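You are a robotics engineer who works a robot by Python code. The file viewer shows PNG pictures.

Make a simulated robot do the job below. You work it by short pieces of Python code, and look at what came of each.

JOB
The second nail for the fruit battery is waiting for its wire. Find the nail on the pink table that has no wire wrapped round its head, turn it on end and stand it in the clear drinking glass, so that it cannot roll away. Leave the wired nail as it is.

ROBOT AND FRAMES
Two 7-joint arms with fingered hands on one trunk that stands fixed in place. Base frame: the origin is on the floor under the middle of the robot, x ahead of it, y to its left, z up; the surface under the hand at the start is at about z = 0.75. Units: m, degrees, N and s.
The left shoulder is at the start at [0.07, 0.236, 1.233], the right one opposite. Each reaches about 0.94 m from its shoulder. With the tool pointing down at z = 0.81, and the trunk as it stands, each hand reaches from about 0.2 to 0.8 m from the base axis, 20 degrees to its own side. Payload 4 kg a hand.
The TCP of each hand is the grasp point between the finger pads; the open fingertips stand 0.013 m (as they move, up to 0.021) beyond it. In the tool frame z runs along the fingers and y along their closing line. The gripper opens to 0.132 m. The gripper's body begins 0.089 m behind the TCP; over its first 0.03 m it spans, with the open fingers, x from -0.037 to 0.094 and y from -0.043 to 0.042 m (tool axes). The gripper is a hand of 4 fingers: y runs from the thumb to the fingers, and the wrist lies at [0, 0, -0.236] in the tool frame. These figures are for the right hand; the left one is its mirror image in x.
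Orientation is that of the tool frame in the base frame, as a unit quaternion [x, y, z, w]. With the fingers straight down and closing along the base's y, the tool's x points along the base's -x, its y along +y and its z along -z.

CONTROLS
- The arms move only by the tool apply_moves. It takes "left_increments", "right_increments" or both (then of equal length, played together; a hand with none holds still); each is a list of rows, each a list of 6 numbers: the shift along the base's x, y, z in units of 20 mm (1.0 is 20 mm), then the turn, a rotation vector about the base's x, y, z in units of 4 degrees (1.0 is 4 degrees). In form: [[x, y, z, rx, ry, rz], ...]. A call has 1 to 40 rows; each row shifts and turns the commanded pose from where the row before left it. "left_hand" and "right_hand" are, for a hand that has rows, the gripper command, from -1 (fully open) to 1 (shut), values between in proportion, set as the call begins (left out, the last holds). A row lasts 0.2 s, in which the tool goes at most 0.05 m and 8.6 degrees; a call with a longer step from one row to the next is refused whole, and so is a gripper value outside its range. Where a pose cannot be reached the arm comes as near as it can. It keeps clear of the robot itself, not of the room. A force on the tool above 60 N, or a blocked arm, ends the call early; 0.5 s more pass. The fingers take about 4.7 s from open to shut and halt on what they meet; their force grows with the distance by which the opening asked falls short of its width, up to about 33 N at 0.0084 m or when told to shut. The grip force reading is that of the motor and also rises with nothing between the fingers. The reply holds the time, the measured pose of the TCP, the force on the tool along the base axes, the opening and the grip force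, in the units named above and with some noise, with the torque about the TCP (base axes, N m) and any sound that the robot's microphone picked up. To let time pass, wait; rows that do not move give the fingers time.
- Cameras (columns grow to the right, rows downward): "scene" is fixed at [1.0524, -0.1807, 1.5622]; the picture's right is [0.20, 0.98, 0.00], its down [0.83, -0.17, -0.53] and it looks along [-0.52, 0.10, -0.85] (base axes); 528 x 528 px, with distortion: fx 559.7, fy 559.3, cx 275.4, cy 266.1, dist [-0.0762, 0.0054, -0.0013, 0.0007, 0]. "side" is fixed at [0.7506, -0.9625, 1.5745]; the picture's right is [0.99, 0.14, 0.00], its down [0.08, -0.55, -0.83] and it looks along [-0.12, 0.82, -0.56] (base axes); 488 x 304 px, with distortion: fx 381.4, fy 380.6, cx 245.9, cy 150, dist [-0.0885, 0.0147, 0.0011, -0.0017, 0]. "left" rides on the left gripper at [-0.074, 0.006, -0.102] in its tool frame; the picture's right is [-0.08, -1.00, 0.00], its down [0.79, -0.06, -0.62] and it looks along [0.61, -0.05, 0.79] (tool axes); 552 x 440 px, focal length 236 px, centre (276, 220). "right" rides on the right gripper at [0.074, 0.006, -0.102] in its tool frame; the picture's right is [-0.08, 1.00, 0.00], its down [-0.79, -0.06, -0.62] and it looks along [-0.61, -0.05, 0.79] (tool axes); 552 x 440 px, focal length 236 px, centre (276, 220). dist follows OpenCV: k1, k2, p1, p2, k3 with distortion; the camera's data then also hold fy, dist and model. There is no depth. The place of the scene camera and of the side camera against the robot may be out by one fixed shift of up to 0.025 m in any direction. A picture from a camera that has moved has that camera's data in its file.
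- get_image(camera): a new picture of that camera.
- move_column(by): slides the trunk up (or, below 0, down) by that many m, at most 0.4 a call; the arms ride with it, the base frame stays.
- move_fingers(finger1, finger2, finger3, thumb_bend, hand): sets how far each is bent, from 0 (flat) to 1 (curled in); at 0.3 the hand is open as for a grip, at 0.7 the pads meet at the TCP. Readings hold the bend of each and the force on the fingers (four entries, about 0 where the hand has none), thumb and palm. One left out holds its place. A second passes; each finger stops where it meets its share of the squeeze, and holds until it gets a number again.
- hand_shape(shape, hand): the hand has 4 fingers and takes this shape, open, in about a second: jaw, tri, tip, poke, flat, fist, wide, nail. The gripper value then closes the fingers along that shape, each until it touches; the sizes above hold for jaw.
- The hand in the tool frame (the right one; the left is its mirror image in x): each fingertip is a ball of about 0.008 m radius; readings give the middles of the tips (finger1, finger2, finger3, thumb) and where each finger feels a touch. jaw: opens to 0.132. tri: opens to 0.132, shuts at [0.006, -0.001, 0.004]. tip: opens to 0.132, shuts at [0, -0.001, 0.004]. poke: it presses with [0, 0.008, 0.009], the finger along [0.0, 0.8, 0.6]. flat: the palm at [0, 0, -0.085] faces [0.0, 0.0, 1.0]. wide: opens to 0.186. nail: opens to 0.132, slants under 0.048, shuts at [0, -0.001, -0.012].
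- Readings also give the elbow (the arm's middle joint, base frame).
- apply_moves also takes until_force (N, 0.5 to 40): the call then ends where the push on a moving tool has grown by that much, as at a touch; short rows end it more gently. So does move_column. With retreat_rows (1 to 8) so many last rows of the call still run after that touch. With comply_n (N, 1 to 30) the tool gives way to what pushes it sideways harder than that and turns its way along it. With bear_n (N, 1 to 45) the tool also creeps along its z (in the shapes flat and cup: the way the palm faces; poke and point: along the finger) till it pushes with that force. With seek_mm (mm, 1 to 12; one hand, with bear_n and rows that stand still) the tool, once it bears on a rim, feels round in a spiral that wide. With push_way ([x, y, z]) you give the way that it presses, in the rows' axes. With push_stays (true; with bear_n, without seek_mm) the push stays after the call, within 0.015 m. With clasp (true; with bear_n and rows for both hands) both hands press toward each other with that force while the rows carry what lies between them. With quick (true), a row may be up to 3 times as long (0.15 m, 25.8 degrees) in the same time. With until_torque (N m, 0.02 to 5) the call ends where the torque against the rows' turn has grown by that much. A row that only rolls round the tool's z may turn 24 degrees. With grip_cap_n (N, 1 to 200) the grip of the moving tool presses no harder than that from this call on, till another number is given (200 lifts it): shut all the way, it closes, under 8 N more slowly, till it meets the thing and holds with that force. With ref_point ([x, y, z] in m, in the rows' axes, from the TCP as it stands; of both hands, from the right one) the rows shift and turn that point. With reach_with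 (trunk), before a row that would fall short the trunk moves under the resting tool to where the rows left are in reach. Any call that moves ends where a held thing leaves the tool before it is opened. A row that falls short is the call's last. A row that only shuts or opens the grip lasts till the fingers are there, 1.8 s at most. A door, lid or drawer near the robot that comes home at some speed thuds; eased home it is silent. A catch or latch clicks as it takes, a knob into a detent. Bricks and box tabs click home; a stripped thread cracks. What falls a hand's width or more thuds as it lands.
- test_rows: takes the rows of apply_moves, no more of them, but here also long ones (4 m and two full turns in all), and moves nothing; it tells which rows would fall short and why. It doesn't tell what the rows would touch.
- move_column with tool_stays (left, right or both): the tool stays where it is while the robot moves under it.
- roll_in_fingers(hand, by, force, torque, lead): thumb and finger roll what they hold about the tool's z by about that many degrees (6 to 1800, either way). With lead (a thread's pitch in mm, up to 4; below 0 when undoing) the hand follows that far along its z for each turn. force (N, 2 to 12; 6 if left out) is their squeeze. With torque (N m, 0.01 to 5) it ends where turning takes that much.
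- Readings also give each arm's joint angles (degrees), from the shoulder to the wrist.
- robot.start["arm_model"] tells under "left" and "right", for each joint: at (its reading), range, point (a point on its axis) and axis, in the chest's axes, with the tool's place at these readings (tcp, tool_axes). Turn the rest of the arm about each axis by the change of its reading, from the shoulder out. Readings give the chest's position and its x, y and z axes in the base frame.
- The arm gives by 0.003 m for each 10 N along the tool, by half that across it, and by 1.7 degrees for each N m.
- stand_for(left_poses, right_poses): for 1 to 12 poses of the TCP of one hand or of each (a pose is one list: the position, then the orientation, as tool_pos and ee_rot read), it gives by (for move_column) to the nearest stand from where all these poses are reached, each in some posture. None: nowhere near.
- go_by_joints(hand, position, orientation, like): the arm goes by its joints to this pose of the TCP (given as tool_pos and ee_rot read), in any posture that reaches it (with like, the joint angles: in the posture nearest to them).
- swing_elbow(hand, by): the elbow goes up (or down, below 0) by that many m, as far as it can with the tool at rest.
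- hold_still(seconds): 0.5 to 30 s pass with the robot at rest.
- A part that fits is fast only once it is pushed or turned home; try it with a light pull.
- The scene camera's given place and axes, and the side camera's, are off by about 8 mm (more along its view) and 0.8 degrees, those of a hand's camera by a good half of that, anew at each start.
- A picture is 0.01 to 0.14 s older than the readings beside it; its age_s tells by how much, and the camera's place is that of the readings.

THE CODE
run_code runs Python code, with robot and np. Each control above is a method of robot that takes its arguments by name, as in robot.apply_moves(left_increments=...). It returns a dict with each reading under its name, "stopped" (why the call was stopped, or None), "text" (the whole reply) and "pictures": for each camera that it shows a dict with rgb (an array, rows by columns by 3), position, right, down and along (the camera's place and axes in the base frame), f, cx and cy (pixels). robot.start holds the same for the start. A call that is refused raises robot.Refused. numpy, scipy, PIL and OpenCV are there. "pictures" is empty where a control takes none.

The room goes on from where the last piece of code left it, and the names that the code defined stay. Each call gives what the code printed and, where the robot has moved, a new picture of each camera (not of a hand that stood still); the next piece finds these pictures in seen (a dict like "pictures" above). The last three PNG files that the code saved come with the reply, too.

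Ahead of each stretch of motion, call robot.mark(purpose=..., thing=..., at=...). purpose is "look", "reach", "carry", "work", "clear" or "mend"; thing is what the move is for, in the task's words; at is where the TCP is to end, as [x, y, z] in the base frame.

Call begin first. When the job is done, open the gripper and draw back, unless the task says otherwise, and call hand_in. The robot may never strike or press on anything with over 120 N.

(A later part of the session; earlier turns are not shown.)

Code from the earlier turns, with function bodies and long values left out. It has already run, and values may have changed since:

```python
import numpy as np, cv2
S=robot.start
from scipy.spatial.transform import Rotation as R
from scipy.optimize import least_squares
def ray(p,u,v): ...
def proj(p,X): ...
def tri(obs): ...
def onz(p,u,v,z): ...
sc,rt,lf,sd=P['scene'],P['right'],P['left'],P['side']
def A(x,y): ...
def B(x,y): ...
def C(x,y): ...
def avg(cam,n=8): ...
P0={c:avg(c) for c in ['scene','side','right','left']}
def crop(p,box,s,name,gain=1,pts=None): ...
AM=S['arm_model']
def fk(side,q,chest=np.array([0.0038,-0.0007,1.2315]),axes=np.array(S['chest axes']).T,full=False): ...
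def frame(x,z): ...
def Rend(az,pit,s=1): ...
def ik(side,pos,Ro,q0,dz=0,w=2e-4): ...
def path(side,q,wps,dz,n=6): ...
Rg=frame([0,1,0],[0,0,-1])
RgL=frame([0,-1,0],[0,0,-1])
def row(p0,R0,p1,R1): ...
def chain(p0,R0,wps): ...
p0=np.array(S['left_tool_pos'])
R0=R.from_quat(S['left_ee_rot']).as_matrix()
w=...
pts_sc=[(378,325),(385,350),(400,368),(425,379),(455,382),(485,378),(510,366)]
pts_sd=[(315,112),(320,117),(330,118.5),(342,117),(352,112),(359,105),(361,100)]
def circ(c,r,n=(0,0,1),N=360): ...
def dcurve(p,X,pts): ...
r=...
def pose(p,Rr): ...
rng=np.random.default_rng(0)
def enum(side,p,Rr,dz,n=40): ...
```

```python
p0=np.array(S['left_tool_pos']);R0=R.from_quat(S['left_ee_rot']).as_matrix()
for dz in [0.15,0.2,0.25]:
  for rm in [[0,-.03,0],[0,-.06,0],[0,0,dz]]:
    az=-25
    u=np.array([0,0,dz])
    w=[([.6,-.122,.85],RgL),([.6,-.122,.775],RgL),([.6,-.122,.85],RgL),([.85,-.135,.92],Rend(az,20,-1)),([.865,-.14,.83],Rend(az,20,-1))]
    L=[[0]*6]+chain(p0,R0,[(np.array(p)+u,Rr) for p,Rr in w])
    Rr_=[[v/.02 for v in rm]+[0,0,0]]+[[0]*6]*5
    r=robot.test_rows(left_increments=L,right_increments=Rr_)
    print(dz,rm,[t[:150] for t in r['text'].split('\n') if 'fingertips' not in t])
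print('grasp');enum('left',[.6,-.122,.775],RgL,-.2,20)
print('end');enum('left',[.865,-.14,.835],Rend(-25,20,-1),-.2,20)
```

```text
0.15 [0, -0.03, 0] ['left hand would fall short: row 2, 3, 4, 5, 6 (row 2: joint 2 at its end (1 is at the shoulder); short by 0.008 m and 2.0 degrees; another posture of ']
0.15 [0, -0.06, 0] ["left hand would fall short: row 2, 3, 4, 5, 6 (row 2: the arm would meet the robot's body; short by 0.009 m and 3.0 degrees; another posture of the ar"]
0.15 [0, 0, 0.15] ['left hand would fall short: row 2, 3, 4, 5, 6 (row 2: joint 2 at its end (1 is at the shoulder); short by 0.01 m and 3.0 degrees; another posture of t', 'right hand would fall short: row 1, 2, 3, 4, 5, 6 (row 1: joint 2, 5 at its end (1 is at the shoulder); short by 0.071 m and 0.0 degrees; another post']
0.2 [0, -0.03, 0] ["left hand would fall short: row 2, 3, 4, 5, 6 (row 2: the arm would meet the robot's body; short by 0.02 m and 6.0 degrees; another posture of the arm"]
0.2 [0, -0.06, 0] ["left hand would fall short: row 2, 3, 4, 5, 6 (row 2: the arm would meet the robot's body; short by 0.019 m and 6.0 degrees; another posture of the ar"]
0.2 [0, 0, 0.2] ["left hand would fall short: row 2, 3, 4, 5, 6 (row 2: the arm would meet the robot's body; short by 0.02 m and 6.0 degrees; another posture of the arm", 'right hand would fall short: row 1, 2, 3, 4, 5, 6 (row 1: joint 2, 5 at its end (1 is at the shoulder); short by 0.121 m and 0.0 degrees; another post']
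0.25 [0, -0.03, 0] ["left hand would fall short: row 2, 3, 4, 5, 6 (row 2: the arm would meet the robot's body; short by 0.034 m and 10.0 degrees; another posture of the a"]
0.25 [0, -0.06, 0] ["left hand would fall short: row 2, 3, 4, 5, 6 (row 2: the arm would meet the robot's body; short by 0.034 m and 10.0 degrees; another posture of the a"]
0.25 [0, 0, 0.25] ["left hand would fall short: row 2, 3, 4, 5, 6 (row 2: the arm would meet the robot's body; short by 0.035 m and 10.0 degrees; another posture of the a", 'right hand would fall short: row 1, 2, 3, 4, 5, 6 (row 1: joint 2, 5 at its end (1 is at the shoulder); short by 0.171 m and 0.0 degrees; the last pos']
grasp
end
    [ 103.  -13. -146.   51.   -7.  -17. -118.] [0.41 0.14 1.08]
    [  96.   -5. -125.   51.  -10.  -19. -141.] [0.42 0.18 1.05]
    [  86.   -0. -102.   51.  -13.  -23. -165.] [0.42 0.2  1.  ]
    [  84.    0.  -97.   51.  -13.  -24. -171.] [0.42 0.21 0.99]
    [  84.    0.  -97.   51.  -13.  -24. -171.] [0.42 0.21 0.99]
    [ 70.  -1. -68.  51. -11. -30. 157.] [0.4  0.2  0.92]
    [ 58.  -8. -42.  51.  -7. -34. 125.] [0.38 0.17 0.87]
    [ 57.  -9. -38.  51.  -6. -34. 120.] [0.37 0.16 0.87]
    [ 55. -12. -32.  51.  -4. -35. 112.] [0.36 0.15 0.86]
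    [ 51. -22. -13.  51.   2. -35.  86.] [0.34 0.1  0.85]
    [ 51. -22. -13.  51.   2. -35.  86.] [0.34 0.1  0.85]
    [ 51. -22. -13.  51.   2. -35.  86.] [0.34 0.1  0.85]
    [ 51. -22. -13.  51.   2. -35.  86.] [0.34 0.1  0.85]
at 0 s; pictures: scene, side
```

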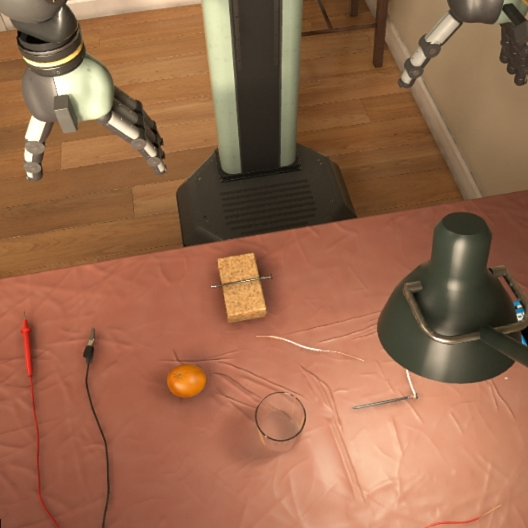

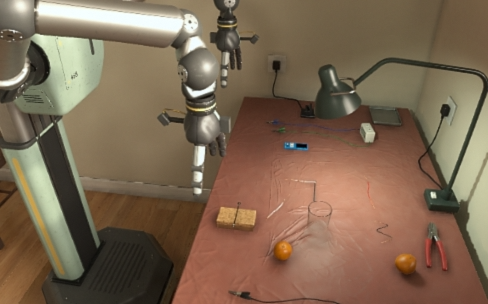

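```python
M=np.diag([1,-1,1.]);Mx=np.diag([-1,1,1.])
for dz in [0,.1]:
  for az in [10,20,30]:
    w=[([.6,-.122,.87],Rg),([.6,-.122,.775],Rg),([.6,-.122,.85],Rg),([.845,-.13,.92],Rend(az,20)),([.865,-.122,.83],Rend(az,20))]
    r=robot.test_rows(left_increments=chain(p0,R0,[(M@np.array(p)+[0,0,dz],M@Rr@Mx) for p,Rr in w]))
    print(dz,az,r['text'].split('\n')[0])
qR=np.array(S['right_joint angles']);pR=np.array(S['right_tool_pos']);pt=np.array([.6,-.122,.87])
for like in [[115,8,-144,81,-41,24,166],[105,15,-125,78,-60,15,155],[95,20,-105,72,-78,5,145]]:
    q,ep,er=ik('right',pt,Rg,np.array(like,float),0)
    print(q.round(0),ep,er)
    for t in np.linspace(0,1,9):
        p,Rr,pts=fk('right',qR+(q-qR)*t,full=True);d=pt-pR;s=np.clip((p-pR)@d/(d@d),0,1)
        print('   ',p.round(2),Rr[:,2].round(2),'dev',np.linalg.norm(p-pR-s*d).round(2),'elbow',pts[3].round(2))
```

```text
0 10 left hand would fall short: row 1, 2, 3, 4 (row 1: joint 3, 7 at its end (1 is at the shoulder); short by 0.043 m and 17.0 degrees; another posture of the arm reaches the last pose; with reach_with the robot looks for a place from which the rows are in reach)
0 20 left hand would fall short: row 1, 2, 3, 4 (row 1: joint 3, 7 at its end (1 is at the shoulder); short by 0.043 m and 17.0 degrees; another posture of the arm reaches the last pose; with reach_with the robot looks for a place from which the rows are in reach)
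0 30 left hand would fall short: row 1, 2, 3, 4 (row 1: joint 3, 7 at its end (1 is at the shoulder); short by 0.043 m and 17.0 degrees; another posture of the arm reaches the last pose; with reach_with the robot looks for a place from which the rows are in reach)
0.1 10 left hand would fall short: row 1, 2, 3, 4 (row 1: joint 3, 7 at its end (1 is at the shoulder); short by 0.026 m and 17.0 degrees; another posture of the arm reaches the last pose; with reach_with the robot looks for a place from which the rows are in reach)
0.1 20 left hand would fall short: row 1, 2, 3, 4 (row 1: joint 3, 7 at its end (1 is at the shoulder); short by 0.026 m and 17.0 degrees; another posture of the arm reaches the last pose; with reach_with the robot looks for a place from which the rows are in reach)
0.1 30 left hand would fall short: row 1, 2, 3, 4 (row 1: joint 3, 7 at its end (1 is at the shoulder); short by 0.026 m and 17.0 degrees; another posture of the arm reaches the last pose; with reach_with the robot looks for a place from which the rows are in reach)
[ 114.    8. -143.   85.  -42.   27.  167.] 2.4430432516996183e-06 2.491970169164498e-07
    [ 0.57 -0.31  1.06] [ 0.  0. -1.] dev 0.01 elbow [ 0.3  -0.41  1.43]
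    [ 0.53 -0.49  1.09] [ 0.15  0.06 -0.99] dev 0.19 elbow [ 0.19 -0.5   1.42]
    [ 0.47 -0.57  1.02] [ 0.24  0.23 -0.94] dev 0.29 elbow [ 0.11 -0.56  1.35]
    [ 0.45 -0.53  0.91] [ 0.28  0.47 -0.84] dev 0.29 elbow [ 0.09 -0.58  1.25]
    [ 0.48 -0.38  0.83] [ 0.2   0.68 -0.71] dev 0.24 elbow [ 0.14 -0.57  1.16]
    [ 0.51 -0.21  0.81] [ 0.01  0.78 -0.63] dev 0.14 elbow [ 0.24 -0.52  1.12]
    [ 0.51 -0.09  0.82] [-0.18  0.69 -0.7 ] dev 0.11 elbow [ 0.33 -0.45  1.15]
    [ 0.52 -0.06  0.82] [-0.22  0.41 -0.89] dev 0.11 elbow [ 0.39 -0.36  1.24]
    [ 0.6  -0.12  0.87] [ 0. -0. -1.] dev 0.0 elbow [ 0.4  -0.27  1.35]
[ 104.   16. -125.   81.  -62.   18.  155.] 2.5275857152687e-06 2.743788773572524e-07
    [ 0.57 -0.31  1.06] [ 0.  0. -1.] dev 0.01 elbow [ 0.3  -0.41  1.43]
    [ 0.53 -0.49  1.09] [ 0.14  0.03 -0.99] dev 0.19 elbow [ 0.2  -0.5   1.43]
    [ 0.47 -0.58  1.04] [ 0.21  0.16 -0.96] dev 0.3 elbow [ 0.12 -0.55  1.37]
    [ 0.44 -0.56  0.94] [ 0.24  0.36 -0.9 ] dev 0.31 elbow [ 0.09 -0.58  1.27]
    [ 0.46 -0.45  0.85] [ 0.19  0.56 -0.81] dev 0.28 elbow [ 0.13 -0.58  1.18]
    [ 0.5  -0.3   0.81] [ 0.04  0.67 -0.74] dev 0.19 elbow [ 0.21 -0.54  1.13]
    [ 0.52 -0.17  0.81] [-0.13  0.61 -0.78] dev 0.11 elbow [ 0.3  -0.47  1.14]
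    [ 0.54 -0.11  0.83] [-0.17  0.37 -0.91] dev 0.08 elbow [ 0.38 -0.39  1.2 ]
    [ 0.6  -0.12  0.87] [ 0. -0. -1.] dev 0.0 elbow [ 0.4  -0.31  1.3 ]
[  93.   20. -104.   76.  -78.    6.  146.] 6.047523225602821e-06 1.0170268279735475e-06
    [ 0.57 -0.31  1.06] [ 0.  0. -1.] dev 0.01 elbow [ 0.3  -0.41  1.43]
    [ 0.54 -0.49  1.1 ] [ 0.14 -0.   -0.99] dev 0.19 elbow [ 0.2  -0.49  1.43]
    [ 0.47 -0.59  1.05] [ 0.2   0.08 -0.98] dev 0.3 elbow [ 0.12 -0.55  1.37]
    [ 0.43 -0.6   0.96] [ 0.21  0.25 -0.94] dev 0.34 elbow [ 0.09 -0.58  1.28]
    [ 0.44 -0.51  0.86] [ 0.17  0.43 -0.89] dev 0.31 elbow [ 0.12 -0.58  1.19]
    [ 0.48 -0.38  0.81] [ 0.05  0.55 -0.83] dev 0.25 elbow [ 0.19 -0.55  1.13]
    [ 0.52 -0.24  0.8 ] [-0.09  0.52 -0.85] dev 0.16 elbow [ 0.28 -0.49  1.12]
    [ 0.55 -0.15  0.82] [-0.14  0.33 -0.93] dev 0.07 elbow [ 0.36 -0.41  1.16]
    [ 0.6  -0.12  0.87] [ 0. -0. -1.] dev 0.0 elbow [ 0.41 -0.33  1.24]
at 0 s; pictures: scene, side
```

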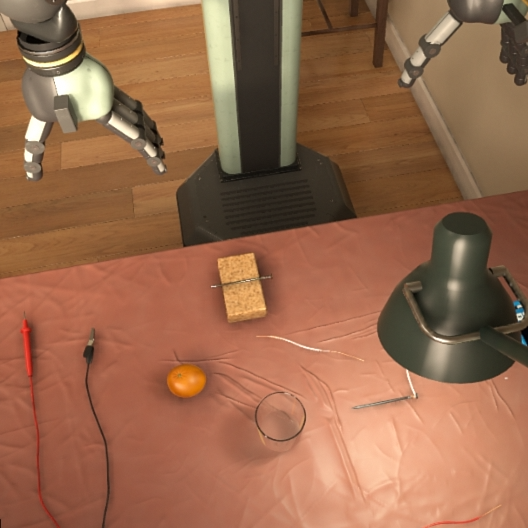

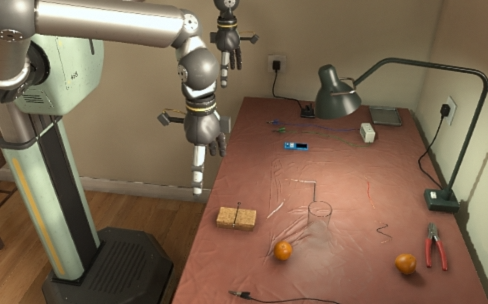

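```python
def Rlean(a,yaw=0):
    a=np.radians(a);return R.from_euler('z',yaw,degrees=True).as_matrix()@frame([0,-1,0],[0,-np.sin(a),-np.cos(a)])
for dz in [0.12,0.16,0.2]:
  for a in [10,15,20,30]:
    u=np.array([0,0,dz]);Ra=Rlean(a);g=np.array([.6,-.125,.775])
    w=[(g-Ra[:,2]*.06,Ra),(g,Ra),(g+[0,0,.06],Ra)]
    r=robot.test_rows(left_increments=chain(p0,R0,[(np.array(p)+u,Rr) for p,Rr in w]))
    print(dz,a,r['text'].split('\n')[0][:130],path('left',np.array(S['left_joint angles']),w[:2],-dz)[-1])
Ra=Rlean(20)
for dz in [0.16,0.2]:
  for az in [-20,-30]:
   for pit in [20,30,40]:
    u=np.array([0,0,dz])
    w=[(g-Ra[:,2]*.06,Ra),(g,Ra),(g+[0,0,.06],Ra),([.85,-.135,.925],Rend(az,pit,-1)),([.865,-.145,.825],Rend(az,pit,-1))]
    r=robot.test_rows(left_increments=chain(p0,R0,[(np.array(p)+u,Rr) for p,Rr in w]))
    print(dz,az,pit,r['text'].split('\n')[0][:130],path('left',np.array(S['left_joint angles']),w,-dz)[-1])
```

```text
0.12 10 every row is in reach ([94.0, -11.0, -105.0, 50.0, -71.0, 17.0, -26.0], np.float64(0.0))
0.12 15 every row is in reach ([92.0, -5.0, -102.0, 56.0, -68.0, 15.0, -26.0], np.float64(0.0))
0.12 20 every row is in reach ([90.0, -0.0, -99.0, 61.0, -64.0, 13.0, -26.0], np.float64(0.0))
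0.12 30 every row is in reach ([85.0, 8.0, -94.0, 68.0, -58.0, 12.0, -28.0], np.float64(0.0))
0.16 10 every row is in reach ([98.0, -10.0, -104.0, 51.0, -74.0, 20.0, -26.0], np.float64(0.0))
0.16 15 every row is in reach ([96.0, -5.0, -100.0, 57.0, -70.0, 17.0, -25.0], np.float64(0.0))
0.16 20 every row is in reach ([94.0, 0.0, -97.0, 62.0, -67.0, 16.0, -24.0], np.float64(0.0))
0.16 30 every row is in reach ([89.0, 8.0, -92.0, 70.0, -61.0, 14.0, -25.0], np.float64(0.0))
0.2 10 every row is in reach ([102.0, -11.0, -103.0, 51.0, -76.0, 23.0, -26.0], np.float64(0.0))
0.2 15 every row is in reach ([100.0, -5.0, -99.0, 57.0, -73.0, 20.0, -24.0], np.float64(0.0))
0.2 20 every row is in reach ([98.0, 0.0, -96.0, 63.0, -70.0, 18.0, -23.0], np.float64(0.0))
0.2 30 every row is in reach ([92.0, 9.0, -91.0, 71.0, -63.0, 16.0, -24.0], np.float64(0.0))
0.16 -20 20 every row is in reach ([96.0, -17.0, -146.0, 44.0, -11.0, -20.0, -117.0], np.float64(0.0))
0.16 -20 30 every row is in reach ([97.0, -19.0, -146.0, 37.0, -18.0, -5.0, -115.0], np.float64(0.0))
0.16 -20 40 left hand would fall short: row 5 (row 5: joint 2, 3 at its end (1 is at the shoulder); short by 0.019 m and 0.0 degrees; another  ([92.0, -22.0, -136.0, 21.0, -29.0, 10.0, -130.0], np.float64(5.2))
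0.16 -30 20 every row is in reach ([95.0, -11.0, -146.0, 45.0, 1.0, -14.0, -126.0], np.float64(0.0))
0.16 -30 30 every row is in reach ([97.0, -14.0, -146.0, 39.0, -7.0, -0.0, -123.0], np.float64(0.0))
0.16 -30 40 every row is in reach ([92.0, -20.0, -146.0, 20.0, -16.0, 20.0, -127.0], np.float64(0.0))
0.2 -20 20 every row is in reach ([102.0, -16.0, -146.0, 48.0, -13.0, -19.0, -113.0], np.float64(0.0))
0.2 -20 30 every row is in reach ([102.0, -19.0, -146.0, 41.0, -19.0, -3.0, -113.0], np.float64(0.0))
0.2 -20 40 left hand would fall short: row 4, 5 (row 4: the arm would meet the robot's body; short by 0.146 m and 68.0 degrees; another postu ([97.0, -22.0, -137.0, 23.0, -30.0, 13.0, -127.0], np.float64(3.3))
0.2 -30 20 every row is in reach ([101.0, -11.0, -146.0, 49.0, -0.0, -13.0, -123.0], np.float64(0.0))
0.2 -30 30 every row is in reach ([102.0, -13.0, -144.0, 43.0, -9.0, 1.0, -123.0], np.float64(0.0))
0.2 -30 40 every row is in reach ([98.0, -19.0, -146.0, 26.0, -16.0, 20.0, -124.0], np.float64(0.0))
at 0 s; pictures: scene, side
```

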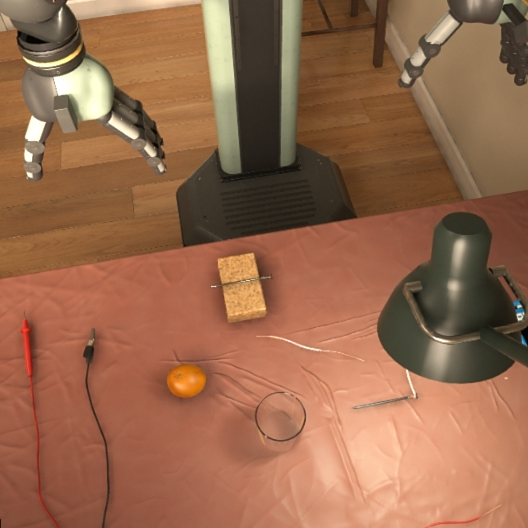

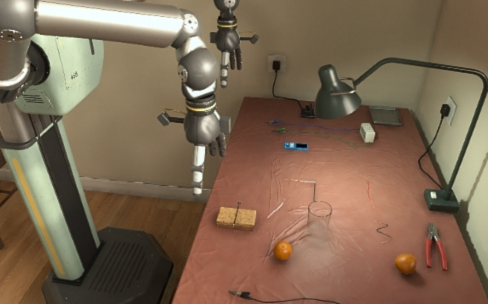

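```python
def show(r,side='left'):
    print('stopped',r['stopped'],'t',r['time_s'])
    for k in ['tool_pos','ee_rot','wrist_force','width','grasp_force','bend','finger forces','fingertips','joint angles']: print('  ',k,r[side+'_'+k])
def cur(r): return np.array(r['left_tool_pos']),R.from_quat(r['left_ee_rot']).as_matrix()
def ease(n): 
    t=np.linspace(0,1,n+1);return t*t*(3-2*t)
def line(p0,R0,p1,R1,n,smooth=True):
    s=ease(n) if smooth else np.linspace(0,1,n+1)
    return np.outer(np.diff(s),row(p0,R0,p1,R1)).tolist()
Ra=Rlean(10);g=np.array([.6,-.124,.782]);pre=g-Ra[:,2]*.05
robot.mark(purpose='reach',thing='the nail with no wire',at=pre.tolist())
r=robot.hand_shape(shape='nail',hand='left');show(r)
r=robot.move_column(by=-0.16);show(r)
p,Rr=cur(r)
rows=line(p,Rr,pre,Ra,20)
t=robot.test_rows(left_increments=rows)['text'];print(t)
if t.startswith('every'):
    r=robot.apply_moves(left_increments=rows,left_hand=0.72);print(r['text'])
```

```text
stopped None t 0.9
   tool_pos [0.5335, 0.1706, 1.0846]
   ee_rot [0.0, 1.0, 0.001, -0.001]
   wrist_force [-0.1, 0.4, 0.1]
   width 0.1319
   grasp_force 0.1
   bend [0.04, 0.3, 0.04, 0.25]
   finger forces [0.0, 0.1, 0.2, 0.0, 0.1, 0.1]
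   fingertips [[-0.0232, 0.1002, -0.0089], [0.0002, 0.0743, 0.0046], [0.0228, 0.0984, -0.0087], [0.0003, -0.0761, 0.0034]]
   joint angles [125.3, 30.2, -111.6, 98.4, -83.2, 29.3, -115.9]
stopped None t 3.4
   tool_pos [0.5328, 0.1699, 0.9245]
   ee_rot [0.0, 1.0, 0.001, -0.001]
   wrist_force [-1.2, 0.6, 1.0]
   width 0.1319
   grasp_force 0.1
   bend [0.01, 0.3, 0.01, 0.3]
   finger forces [0.1, 0.0, 0.0, 0.0, 0.1, 0.0]
   fingertips [[-0.0231, 0.103, -0.0121], [0.0002, 0.0743, 0.0046], [0.0231, 0.1017, -0.012], [-0.0004, -0.0761, 0.004]]
   joint angles [125.4, 30.3, -111.6, 98.5, -83.2, 29.3, -115.8]
every row is in reach
left fingertips at the last pose, as now bent (base frame): [[0.497, -0.089, 0.839], [0.525, -0.115, 0.827], [0.497, -0.135, 0.847], [0.675, -0.115, 0.828]]
time_s: 8.3
left_tool_pos: [0.5983, -0.1139, 0.8309]
left_ee_rot: [0.705, -0.704, 0.059, 0.059]
left_wrist_force: [-0.3, 0.4, -0.7]
left_torque: [-0.02, -0.02, 0.03]
left_width: 0.017
left_grasp_force: 0.1
left_shape: nail
left_bend: [0.02, 0.7, 0.02, 0.54]
left_finger forces: [0.1, 0.0, 0.0, 0.1, 0.0, 0.1]
left_fingertips: [[-0.0231, 0.103, -0.0121], [0.0003, 0.0171, -0.0111], [0.0231, 0.1017, -0.012], [-0.0003, -0.0183, -0.0125]]
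left_joint angles: [106.4, -8.1, -107.7, 57.2, -72.0, 28.0, -21.0]
left_elbow: [0.3964, 0.1562, 1.1606]
right_tool_pos: [0.5727, -0.3063, 0.9008]
right_ee_rot: [0.001, 1.0, 0.001, -0.001]
right_wrist_force: [-0.1, -0.8, 0.3]
right_torque: [-0.03, -0.01, 0.02]
right_width: 0.1318
right_grasp_force: 0.1
right_shape: jaw
right_bend: [0.3, 0.3, 0.3, 0.3]
right_finger forces: [0.0, 0.0, 0.1, 0.1, 0.1, 0.0]
right_fingertips: [[0.0229, 0.0735, 0.0052], [0.0001, 0.0735, 0.0044], [-0.0237, 0.074, 0.0048], [0.0005, -0.0751, 0.004]]
right_joint angles: [-44.2, 146.3, 39.4, 92.1, -67.6, 35.7, 48.7]
right_elbow: [0.2952, -0.4148, 1.2727]
left joints allow a turn about the tool's z of: [190.0, -200.0]
trunk travel left (down, up): [-0.552, 0.388]
chest position: [0.0052, -0.0024, 1.0723]
chest axes: [[1.0, 0.0, -0.0041], [0.0, 1.0, 0.0015], [0.0041, -0.0015, 1.0]]
at 8 s; pictures: scene, right, left, side
```

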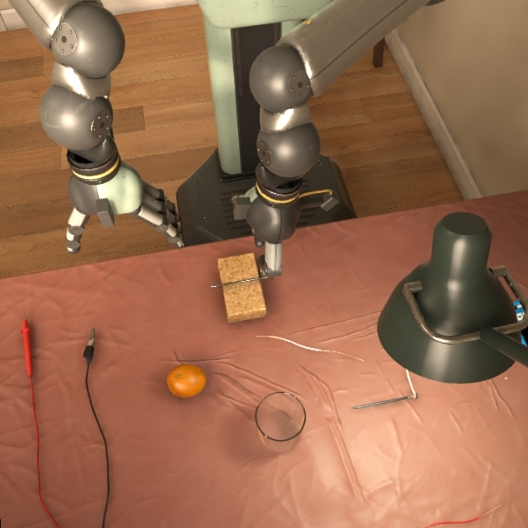

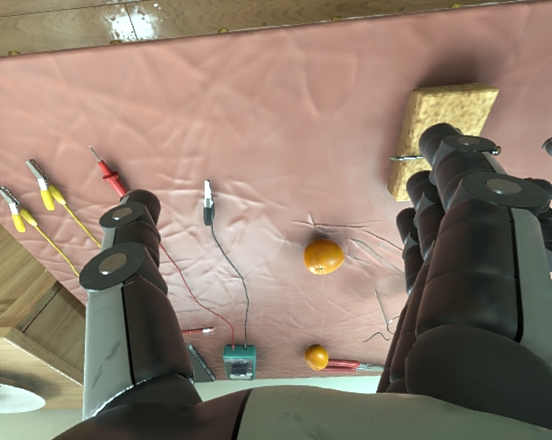

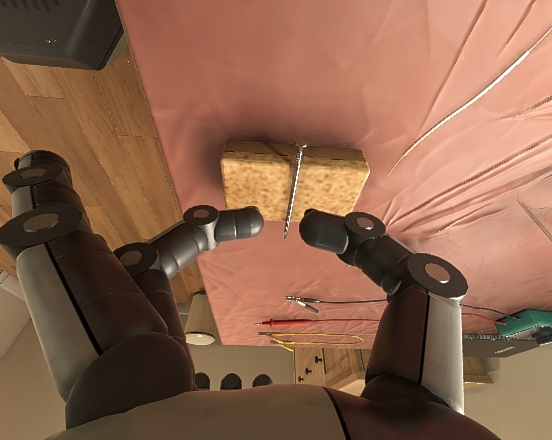

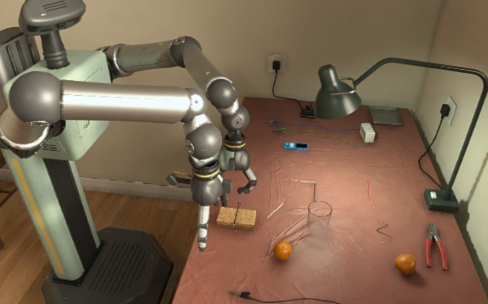

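```python
r1=r
P1={c:avg(c) for c in ['scene','side','right','left']}
p,Rr=cur(r1);tips=p+np.array(r1['left_fingertips'])@Rr.T
print(tips,proj(P1['left'],tips))
crop(P1['left'],(180,125,400,265),6,'a.png',pts=proj(P1['left'],tips));
crop(P1['scene'],(200,225,310,330),9,'b.png',pts=proj(P1['scene'],tips));
crop(P1['side'],(190,160,275,240),12,'c.png',pts=proj(P1['side'],tips));
print({k:v for k,v in P1['left'].items() if k!='rgb'})
```

```text
[[ 0.49526611 -0.08925441  0.83900143]
 [ 0.58119913 -0.11237368  0.8418973 ]
 [ 0.49663125 -0.13482562  0.84658703]
 [ 0.61659808 -0.11149928  0.84317382]] [[ 35.13961965 168.09231151]
 [245.03399274 222.76945493]
 [ 85.66859672 247.95723941]
 [316.58330284 227.72459165]]
{'position': array([ 0.5906, -0.0242,  0.9193]), 'right': array([ 0.997 ,  0.0763, -0.0106]), 'down': array([ 0.0592, -0.6708,  0.7393]), 'along': array([ 0.0492, -0.7377, -0.6733]), 'f': 236.5, 'cx': 276.0, 'cy': 220.0, 'age_s': 0.02}
at 8 s; pictures: a.png, b.png, c.png
```

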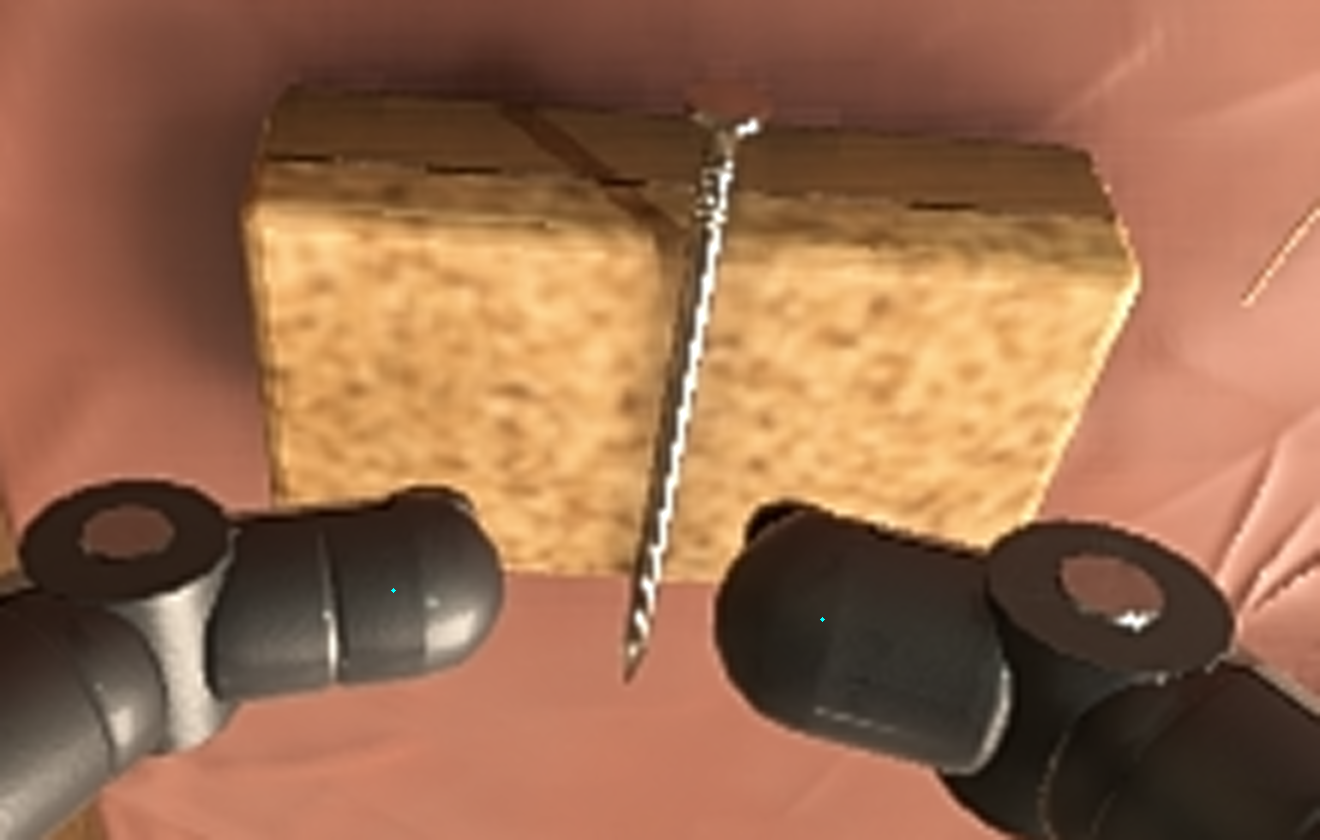

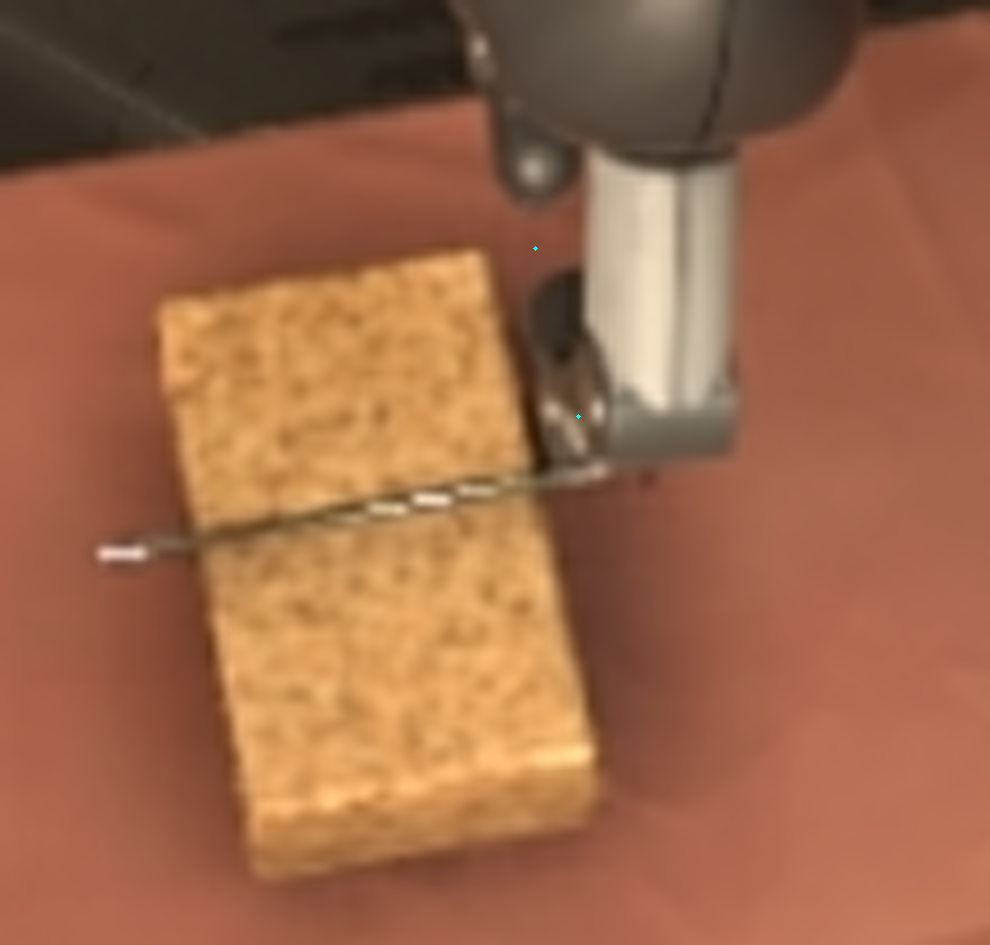

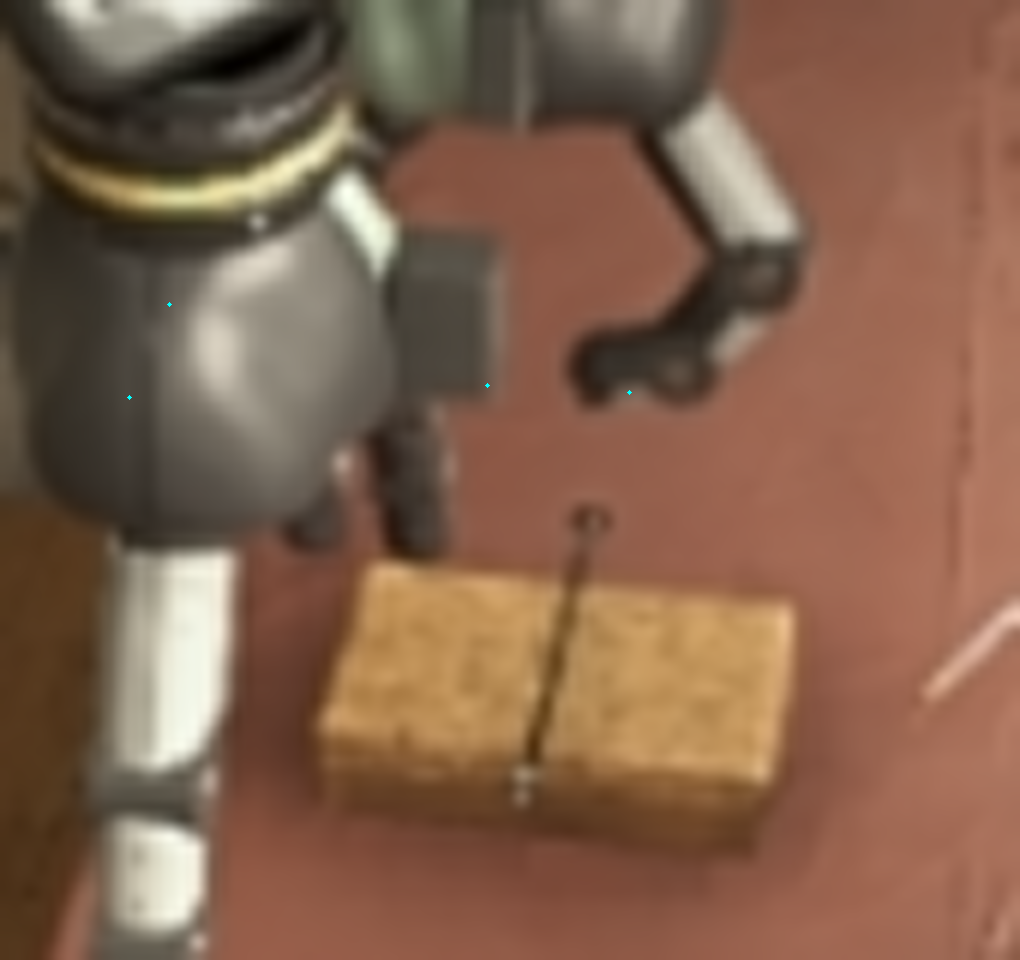

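```python
def px(box,s,x,y): return (box[0]+x/s-.5,box[1]+y/s-.5)
L1=lambda x,y:px((180,125),6,x,y); SC1=lambda x,y:px((200,225),9,x,y); SD1=lambda x,y:px((190,160),12,x,y)
L0=lambda x,y:px((440,0),8,x,y); RT0=lambda x,y:px((330,50),5,x,y)
views={'sc':('scene',P0['scene']),'sd':('side',P0['side']),'l0':('left',P0['left']),'l1':('left',P1['left']),'r0':('right',P0['right']),'r1':('right',P1['right'])}
obs={'head':{'sc':A(408,208)[1:],'sd':SD1(590,522),'l1':L1(730,103),'r0':RT0(440,296),'l0':L0(283,425)},
'tip':{'sc':SC1(92,555),'sd':SD1(520,803),'l1':L1(627,683),'r0':RT0(100,327),'l0':L0(812,482)},
'c1':{'sc':SC1(160,305),'sd':SD1(320,725),'r0':RT0(170,98),'l0':L0(487,790)},
'c2':{'sc':SC1(485,252),'sd':SD1(372,565),'r0':RT0(410,90),'l0':L0(192,762),'l1':L1(250,213)},
'c3':{'sc':SC1(592,752),'sd':SD1(795,603),'r0':RT0(323,477),'l0':L0(575,30),'l1':L1(1135,277)},
'c4':{'sc':SC1(248,812),'sd':SD1(770,780),'r0':RT0(137,490)},
'rim':{'sc':px((240,380),10,404,365),'sd':px((295,192),16,402,270),'r0':px((340,205),15,518,608)},
'orange':{'sc':(186.3,380.3),'sd':C(582,633)[1:],'r0':(310,195.5),'r1':(323.5,256.5)},
'wire':{'sc':A(330,507)[1:],'l1':L1(1245,303),'r0':RT0(215,537)},
}
known=[('l1',tips[1],L1(404,588)),('l1',tips[3],L1(830,618)),('sd',tips[3],SD1(603,362)),('sc',tips[2],SC1(535,168))]
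cams=['scene','side','left','right']
def adj(p,d):
    Rm=np.array([p['right'],p['down'],p['along']]).T
    q=dict(p);q['position']=np.array(p['position'])+Rm@d[:3];Rn=Rm@R.from_rotvec(d[3:]).as_matrix()
    q['right'],q['down'],q['along']=Rn.T;return q
def bundle():
    names=list(obs)
    X0=np.array([tri([(views[v][1],*uv) for v,uv in obs[n].items()])[0] for n in names])
    sig=np.array([[.01]*3+[.012]*3]*2+[[.003]*3+[.007]*3]*2).ravel()
    def f(v):
        D=dict(zip(cams,v[:24].reshape(4,6)));X=v[24:].reshape(-1,3)
        V={k:adj(p,D[c]) for k,(c,p) in views.items()};res=[v[:24]/sig]
        for n,x in zip(names,X):
            for k,uv in obs[n].items(): res.append((proj(V[k],x)[0]-uv)/.8)
        for k,x,uv in known: res.append((proj(V[k],x)[0]-uv)/1.)
        return np.concatenate(res)
    s=least_squares(f,np.r_[np.zeros(24),X0.ravel()],loss='soft_l1',x_scale=.01)
    D=dict(zip(cams,s.x[:24].reshape(4,6)));X=dict(zip(names,s.x[24:].reshape(-1,3)))
    for c in cams: print(c,D[c].round(4))
    for n in names: print(n,X[n].round(4))
    print('rms',np.sqrt(np.mean(s.fun[24:]**2)),np.abs(s.fun[24:]).max())
    return D,X
D,X=bundle()
```

```text
scene [-0.0017  0.0082 -0.0092 -0.0081 -0.0004 -0.0084]
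side [ 0.0026  0.002   0.0015 -0.0044  0.0012 -0.0039]
left [-0.001   0.0002 -0.0013  0.0005  0.001  -0.0013]
right [-0.0008  0.0014  0.0072 -0.0059 -0.0071  0.0009]
head [ 0.6099 -0.1004  0.7814]
tip [ 0.6094 -0.2007  0.7815]
c1 [ 0.5549 -0.1833  0.7742]
c2 [ 0.5566 -0.1211  0.7768]
c3 [ 0.663  -0.1207  0.7776]
c4 [ 0.6638 -0.1813  0.7776]
rim [ 0.8499 -0.1345  0.8209]
orange [ 0.7562 -0.2573  0.7698]
wire [ 0.6948 -0.1424  0.7502]
rms 5.29134567728469 42.725444485981654
at 8 s; pictures: none, as the robot has not moved
```

```python
known[3]=('sc',tips[0],SC1(535,168))
D,X=bundle()
V={k:adj(p,D[c]) for k,(c,p) in views.items()}
for n in obs: print(n,{k:(proj(V[k],X[n])[0]-uv).round(1).tolist() for k,uv in obs[n].items()})
for k,x,uv in known: print(k,(proj(V[k],x)[0]-uv).round(1))
pr=np.array(r1['right_tool_pos']);Rr2=R.from_quat(r1['right_ee_rot']).as_matrix();tr=pr+np.array(r1['right_fingertips'])@Rr2.T
crop(P1['scene'],(50,190,290,300),5,'a.png',pts=proj(V['sc'],np.r_[tr,tips]));
crop(P1['side'],(190,160,275,260),10,'b.png',pts=proj(V['sd'],np.r_[tr,tips]));
```

```text
scene [ 0.0006  0.0072 -0.0082 -0.0081 -0.0002  0.0018]
side [ 0.0019  0.0018  0.0045 -0.003   0.002  -0.0015]
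left [-0.0007 -0.     -0.0025 -0.0008 -0.002  -0.0006]
right [ 0.0005  0.0018  0.0065 -0.0043 -0.0069  0.0043]
head [ 0.6097 -0.0988  0.7834]
tip [ 0.6088 -0.1986  0.7834]
c1 [ 0.5546 -0.1808  0.7766]
c2 [ 0.5567 -0.1191  0.779 ]
c3 [ 0.6624 -0.1193  0.7793]
c4 [ 0.663  -0.1796  0.7795]
rim [ 0.849  -0.1339  0.8225]
orange [ 0.7545 -0.2561  0.7719]
wire [ 0.694  -0.1411  0.7519]
rms 4.900639450385899 43.890268777092246
head {'sc': [0.1, 0.1], 'sd': [0.3, -0.3], 'l1': [-0.3, 0.4], 'r0': [-0.1, 0.3], 'l0': [-1.2, -0.4]}
tip {'sc': [0.4, 0.1], 'sd': [0.4, -0.4], 'l1': [-0.1, 0.1], 'r0': [-0.4, -0.4], 'l0': [0.0, -0.2]}
c1 {'sc': [-0.7, 0.3], 'sd': [-0.3, 1.4], 'r0': [1.6, 1.2], 'l0': [-0.1, 1.3]}
c2 {'sc': [-0.3, 0.3], 'sd': [0.2, -0.1], 'r0': [0.1, 0.3], 'l0': [0.8, 0.3], 'l1': [-0.3, -0.4]}
c3 {'sc': [-0.3, -0.1], 'sd': [-0.5, 0.2], 'r0': [0.1, -0.8], 'l0': [0.1, -0.2], 'l1': [0.2, -0.1]}
c4 {'sc': [0.1, 0.2], 'sd': [-0.7, -0.4], 'r0': [-0.2, 0.1]}
rim {'sc': [-0.0, 0.0], 'sd': [-0.1, 0.2], 'r0': [0.1, 0.1]}
orange {'sc': [0.0, 0.0], 'sd': [0.2, -0.3], 'r0': [-0.5, -0.1], 'r1': [0.2, -0.1]}
wire {'sc': [-0.0, -0.3], 'l1': [0.2, -0.1], 'r0': [-0.4, -0.3]}
l1 [0.7 0. ]
l1 [-0.3 -0.1]
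sd [0.7 0.9]
sc [  4.2 -43.9]
at 8 s; pictures: a.png, b.png
```

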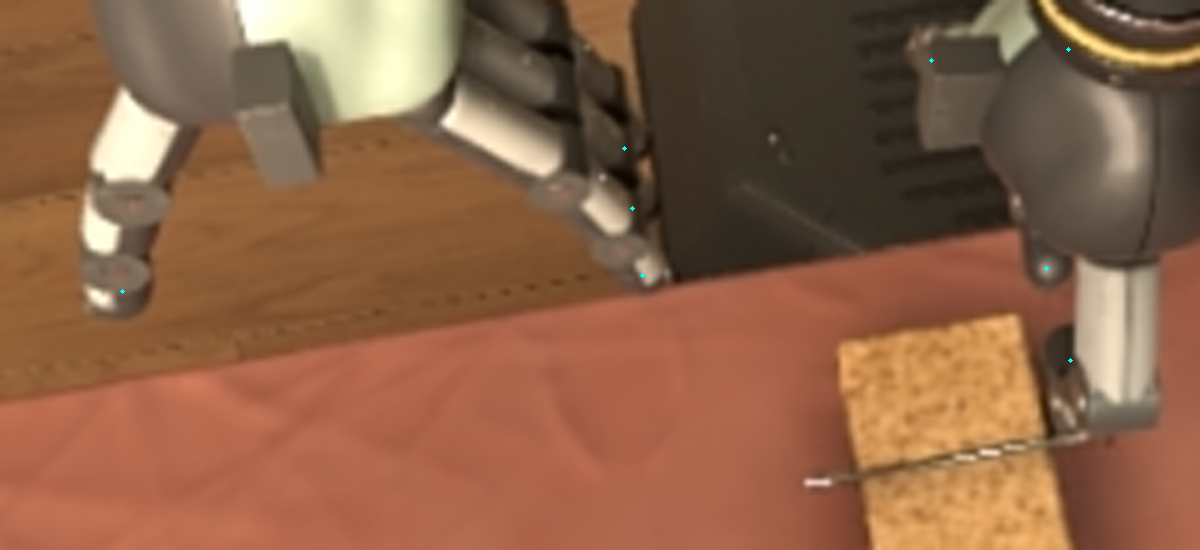

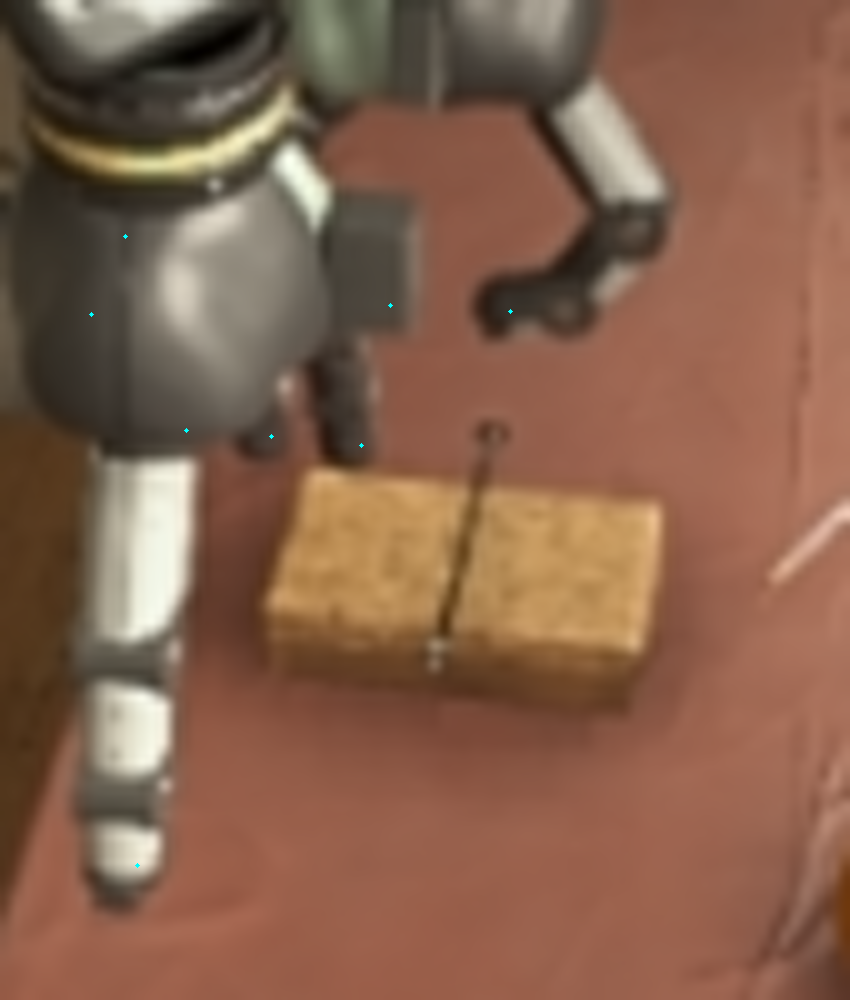

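```python
known[3]=('sc',tips[1],SC1(535,168))
D,X=bundle()
Ra=Rlean(10,-0.5);g=np.array([.6090,-.1225,.7855])
robot.mark(purpose='reach',thing='the nail with no wire',at=[.609,-.1225,.779])
p,Rr=cur(r1)
r=robot.apply_moves(left_increments=line(p,Rr,g,Ra,6));show(r);r2=r
P2={c:avg(c,4) for c in ['left','scene']}
p,Rr=cur(r);tips2=p+np.array(r['left_fingertips'])@Rr.T
pl=adj(P2['left'],D['left'])
mid=(tips2[1]+tips2[3])/2;print(mid)
crop(pl,(190,120,390,290),6,'a.png',pts=proj(pl,np.r_[tips2,[X['head'],X['tip'],mid,mid+Rr[:,2]*.014]]));
```

```text
scene [ 0.0004  0.0062 -0.005  -0.0102 -0.0013 -0.0014]
side [ 0.0021  0.002   0.0051 -0.0038  0.0016 -0.0031]
left [-0.0008  0.0001 -0.0018  0.0003 -0.0008 -0.0009]
right [ 0.0002  0.0016  0.0075 -0.0048 -0.0067  0.0022]
head [ 0.6099 -0.0996  0.7823]
tip [ 0.6091 -0.1994  0.7825]
c1 [ 0.555  -0.1819  0.7753]
c2 [ 0.5567 -0.12    0.7778]
c3 [ 0.6627 -0.1199  0.7784]
c4 [ 0.6633 -0.1803  0.7786]
rim [ 0.8487 -0.1342  0.822 ]
orange [ 0.7549 -0.2564  0.7711]
wire [ 0.6943 -0.1417  0.7511]
rms 0.5320640933901187 1.9317099585680708
stopped None t 10.0
   tool_pos [0.6094, -0.1225, 0.7858]
   ee_rot [-0.701, 0.707, -0.064, -0.063]
   wrist_force [-0.2, -0.3, 0.3]
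   width 0.017
   grasp_force 0.1
   bend [0.02, 0.7, 0.02, 0.54]
   finger forces [0.1, 0.0, 0.0, 0.1, 0.0, 0.0]
   fingertips [[-0.0231, 0.103, -0.0121], [0.0003, 0.0171, -0.0111], [0.0231, 0.1017, -0.012], [-0.0003, -0.0183, -0.0125]]
   joint angles [101.6, -10.8, -110.7, 51.7, -68.3, 27.3, -23.3]
[ 0.60999235 -0.12039345  0.79741084]
at 10 s; pictures: scene, left, side, a.png
```

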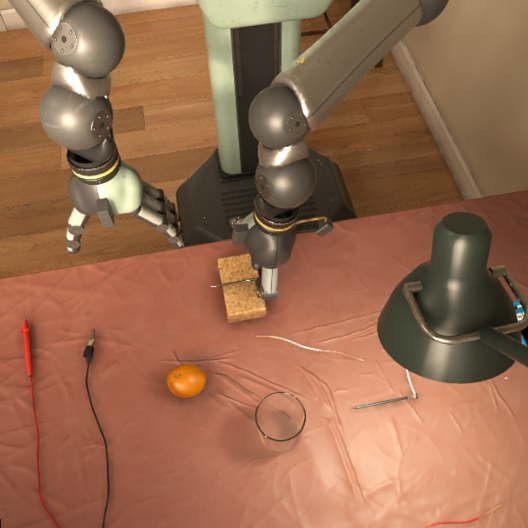

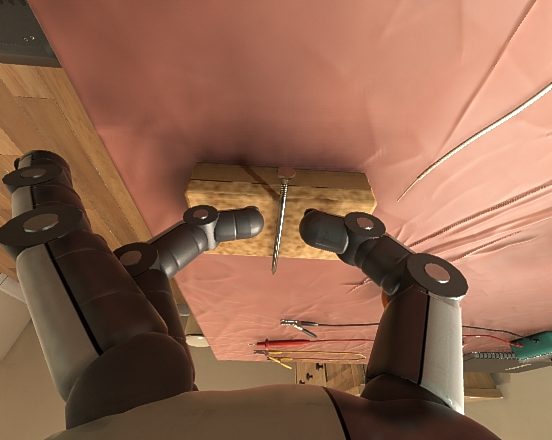

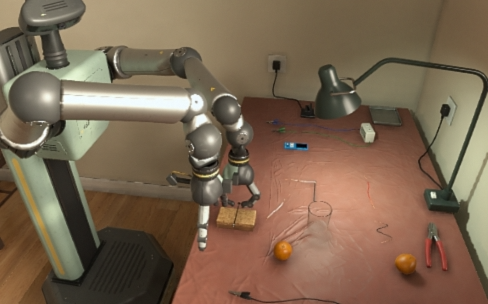

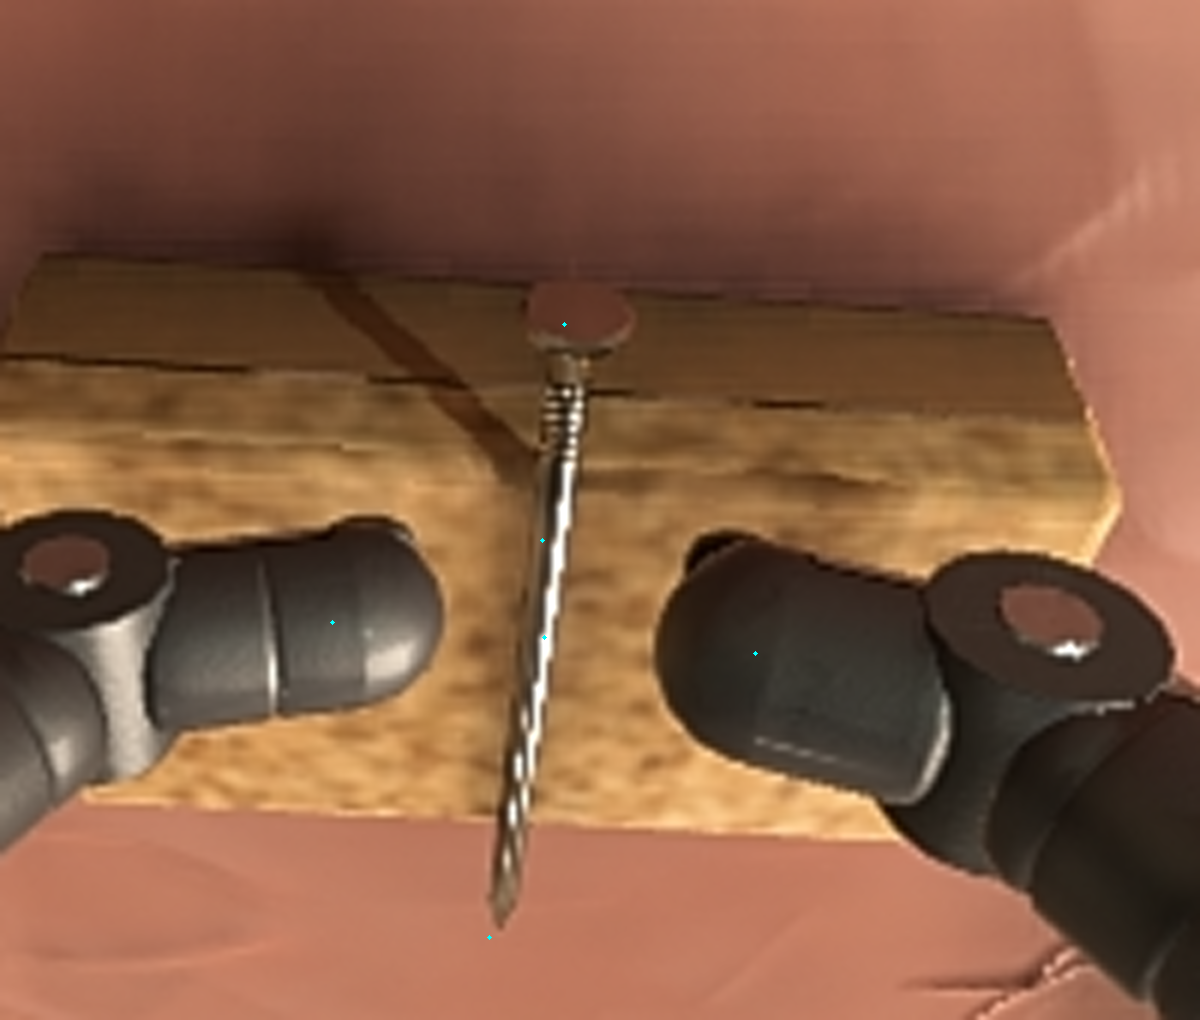

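```python
r=robot.apply_moves(left_increments=[[0.02,0,-0.15,0,0,0]]+[[0]*6]*3,bear_n=3,push_way=[0,0,-1]);print(r['text'][:900]);r3=r
pl=adj(avg('left',3),D['left'])
crop(pl,(190,120,390,290),6,'a.png');
```

```text
time_s: 10.9
left_tool_pos: [0.6086, -0.122, 0.7792]
left_ee_rot: [-0.701, 0.707, -0.063, -0.063]
left_wrist_force: [0.0, 0.3, 0.2]
left_mean force: [-0.11, -0.18, 0.26]
left_torque: [-0.02, -0.01, -0.05]
left_width: 0.017
left_grasp_force: 0.1
left_shape: nail
left_bend: [0.02, 0.7, 0.02, 0.54]
left_finger forces: [0.0, 0.0, 0.0, 0.0, 0.0, 0.0]
left_fingertips: [[-0.0231, 0.103, -0.0121], [0.0003, 0.0171, -0.0111], [0.0231, 0.1017, -0.012], [-0.0003, -0.0183, -0.0125]]
left_joint angles: [101.0, -11.1, -111.2, 51.1, -68.0, 27.2, -23.5]
left_elbow: [0.4006, 0.1375, 1.126]
right_tool_pos: [0.5727, -0.3062, 0.9008]
right_ee_rot: [0.001, 1.0, 0.001, -0.001]
right_wrist_force: [0.3, -1.5, 0.2]
right_mean force: [0.05, 0.09, -0.15]
right_torque: [-0.01, -0.01, 0.0]
right_width: 0.1318
right_grasp_force: 0.1
right_shape: jaw
right_bend: [0.3, 0.3, 0.3, 0.3]
right_finger forces: [0.1, 0.1, 0.0,
at 11 s; pictures: scene, left, side, a.png
```

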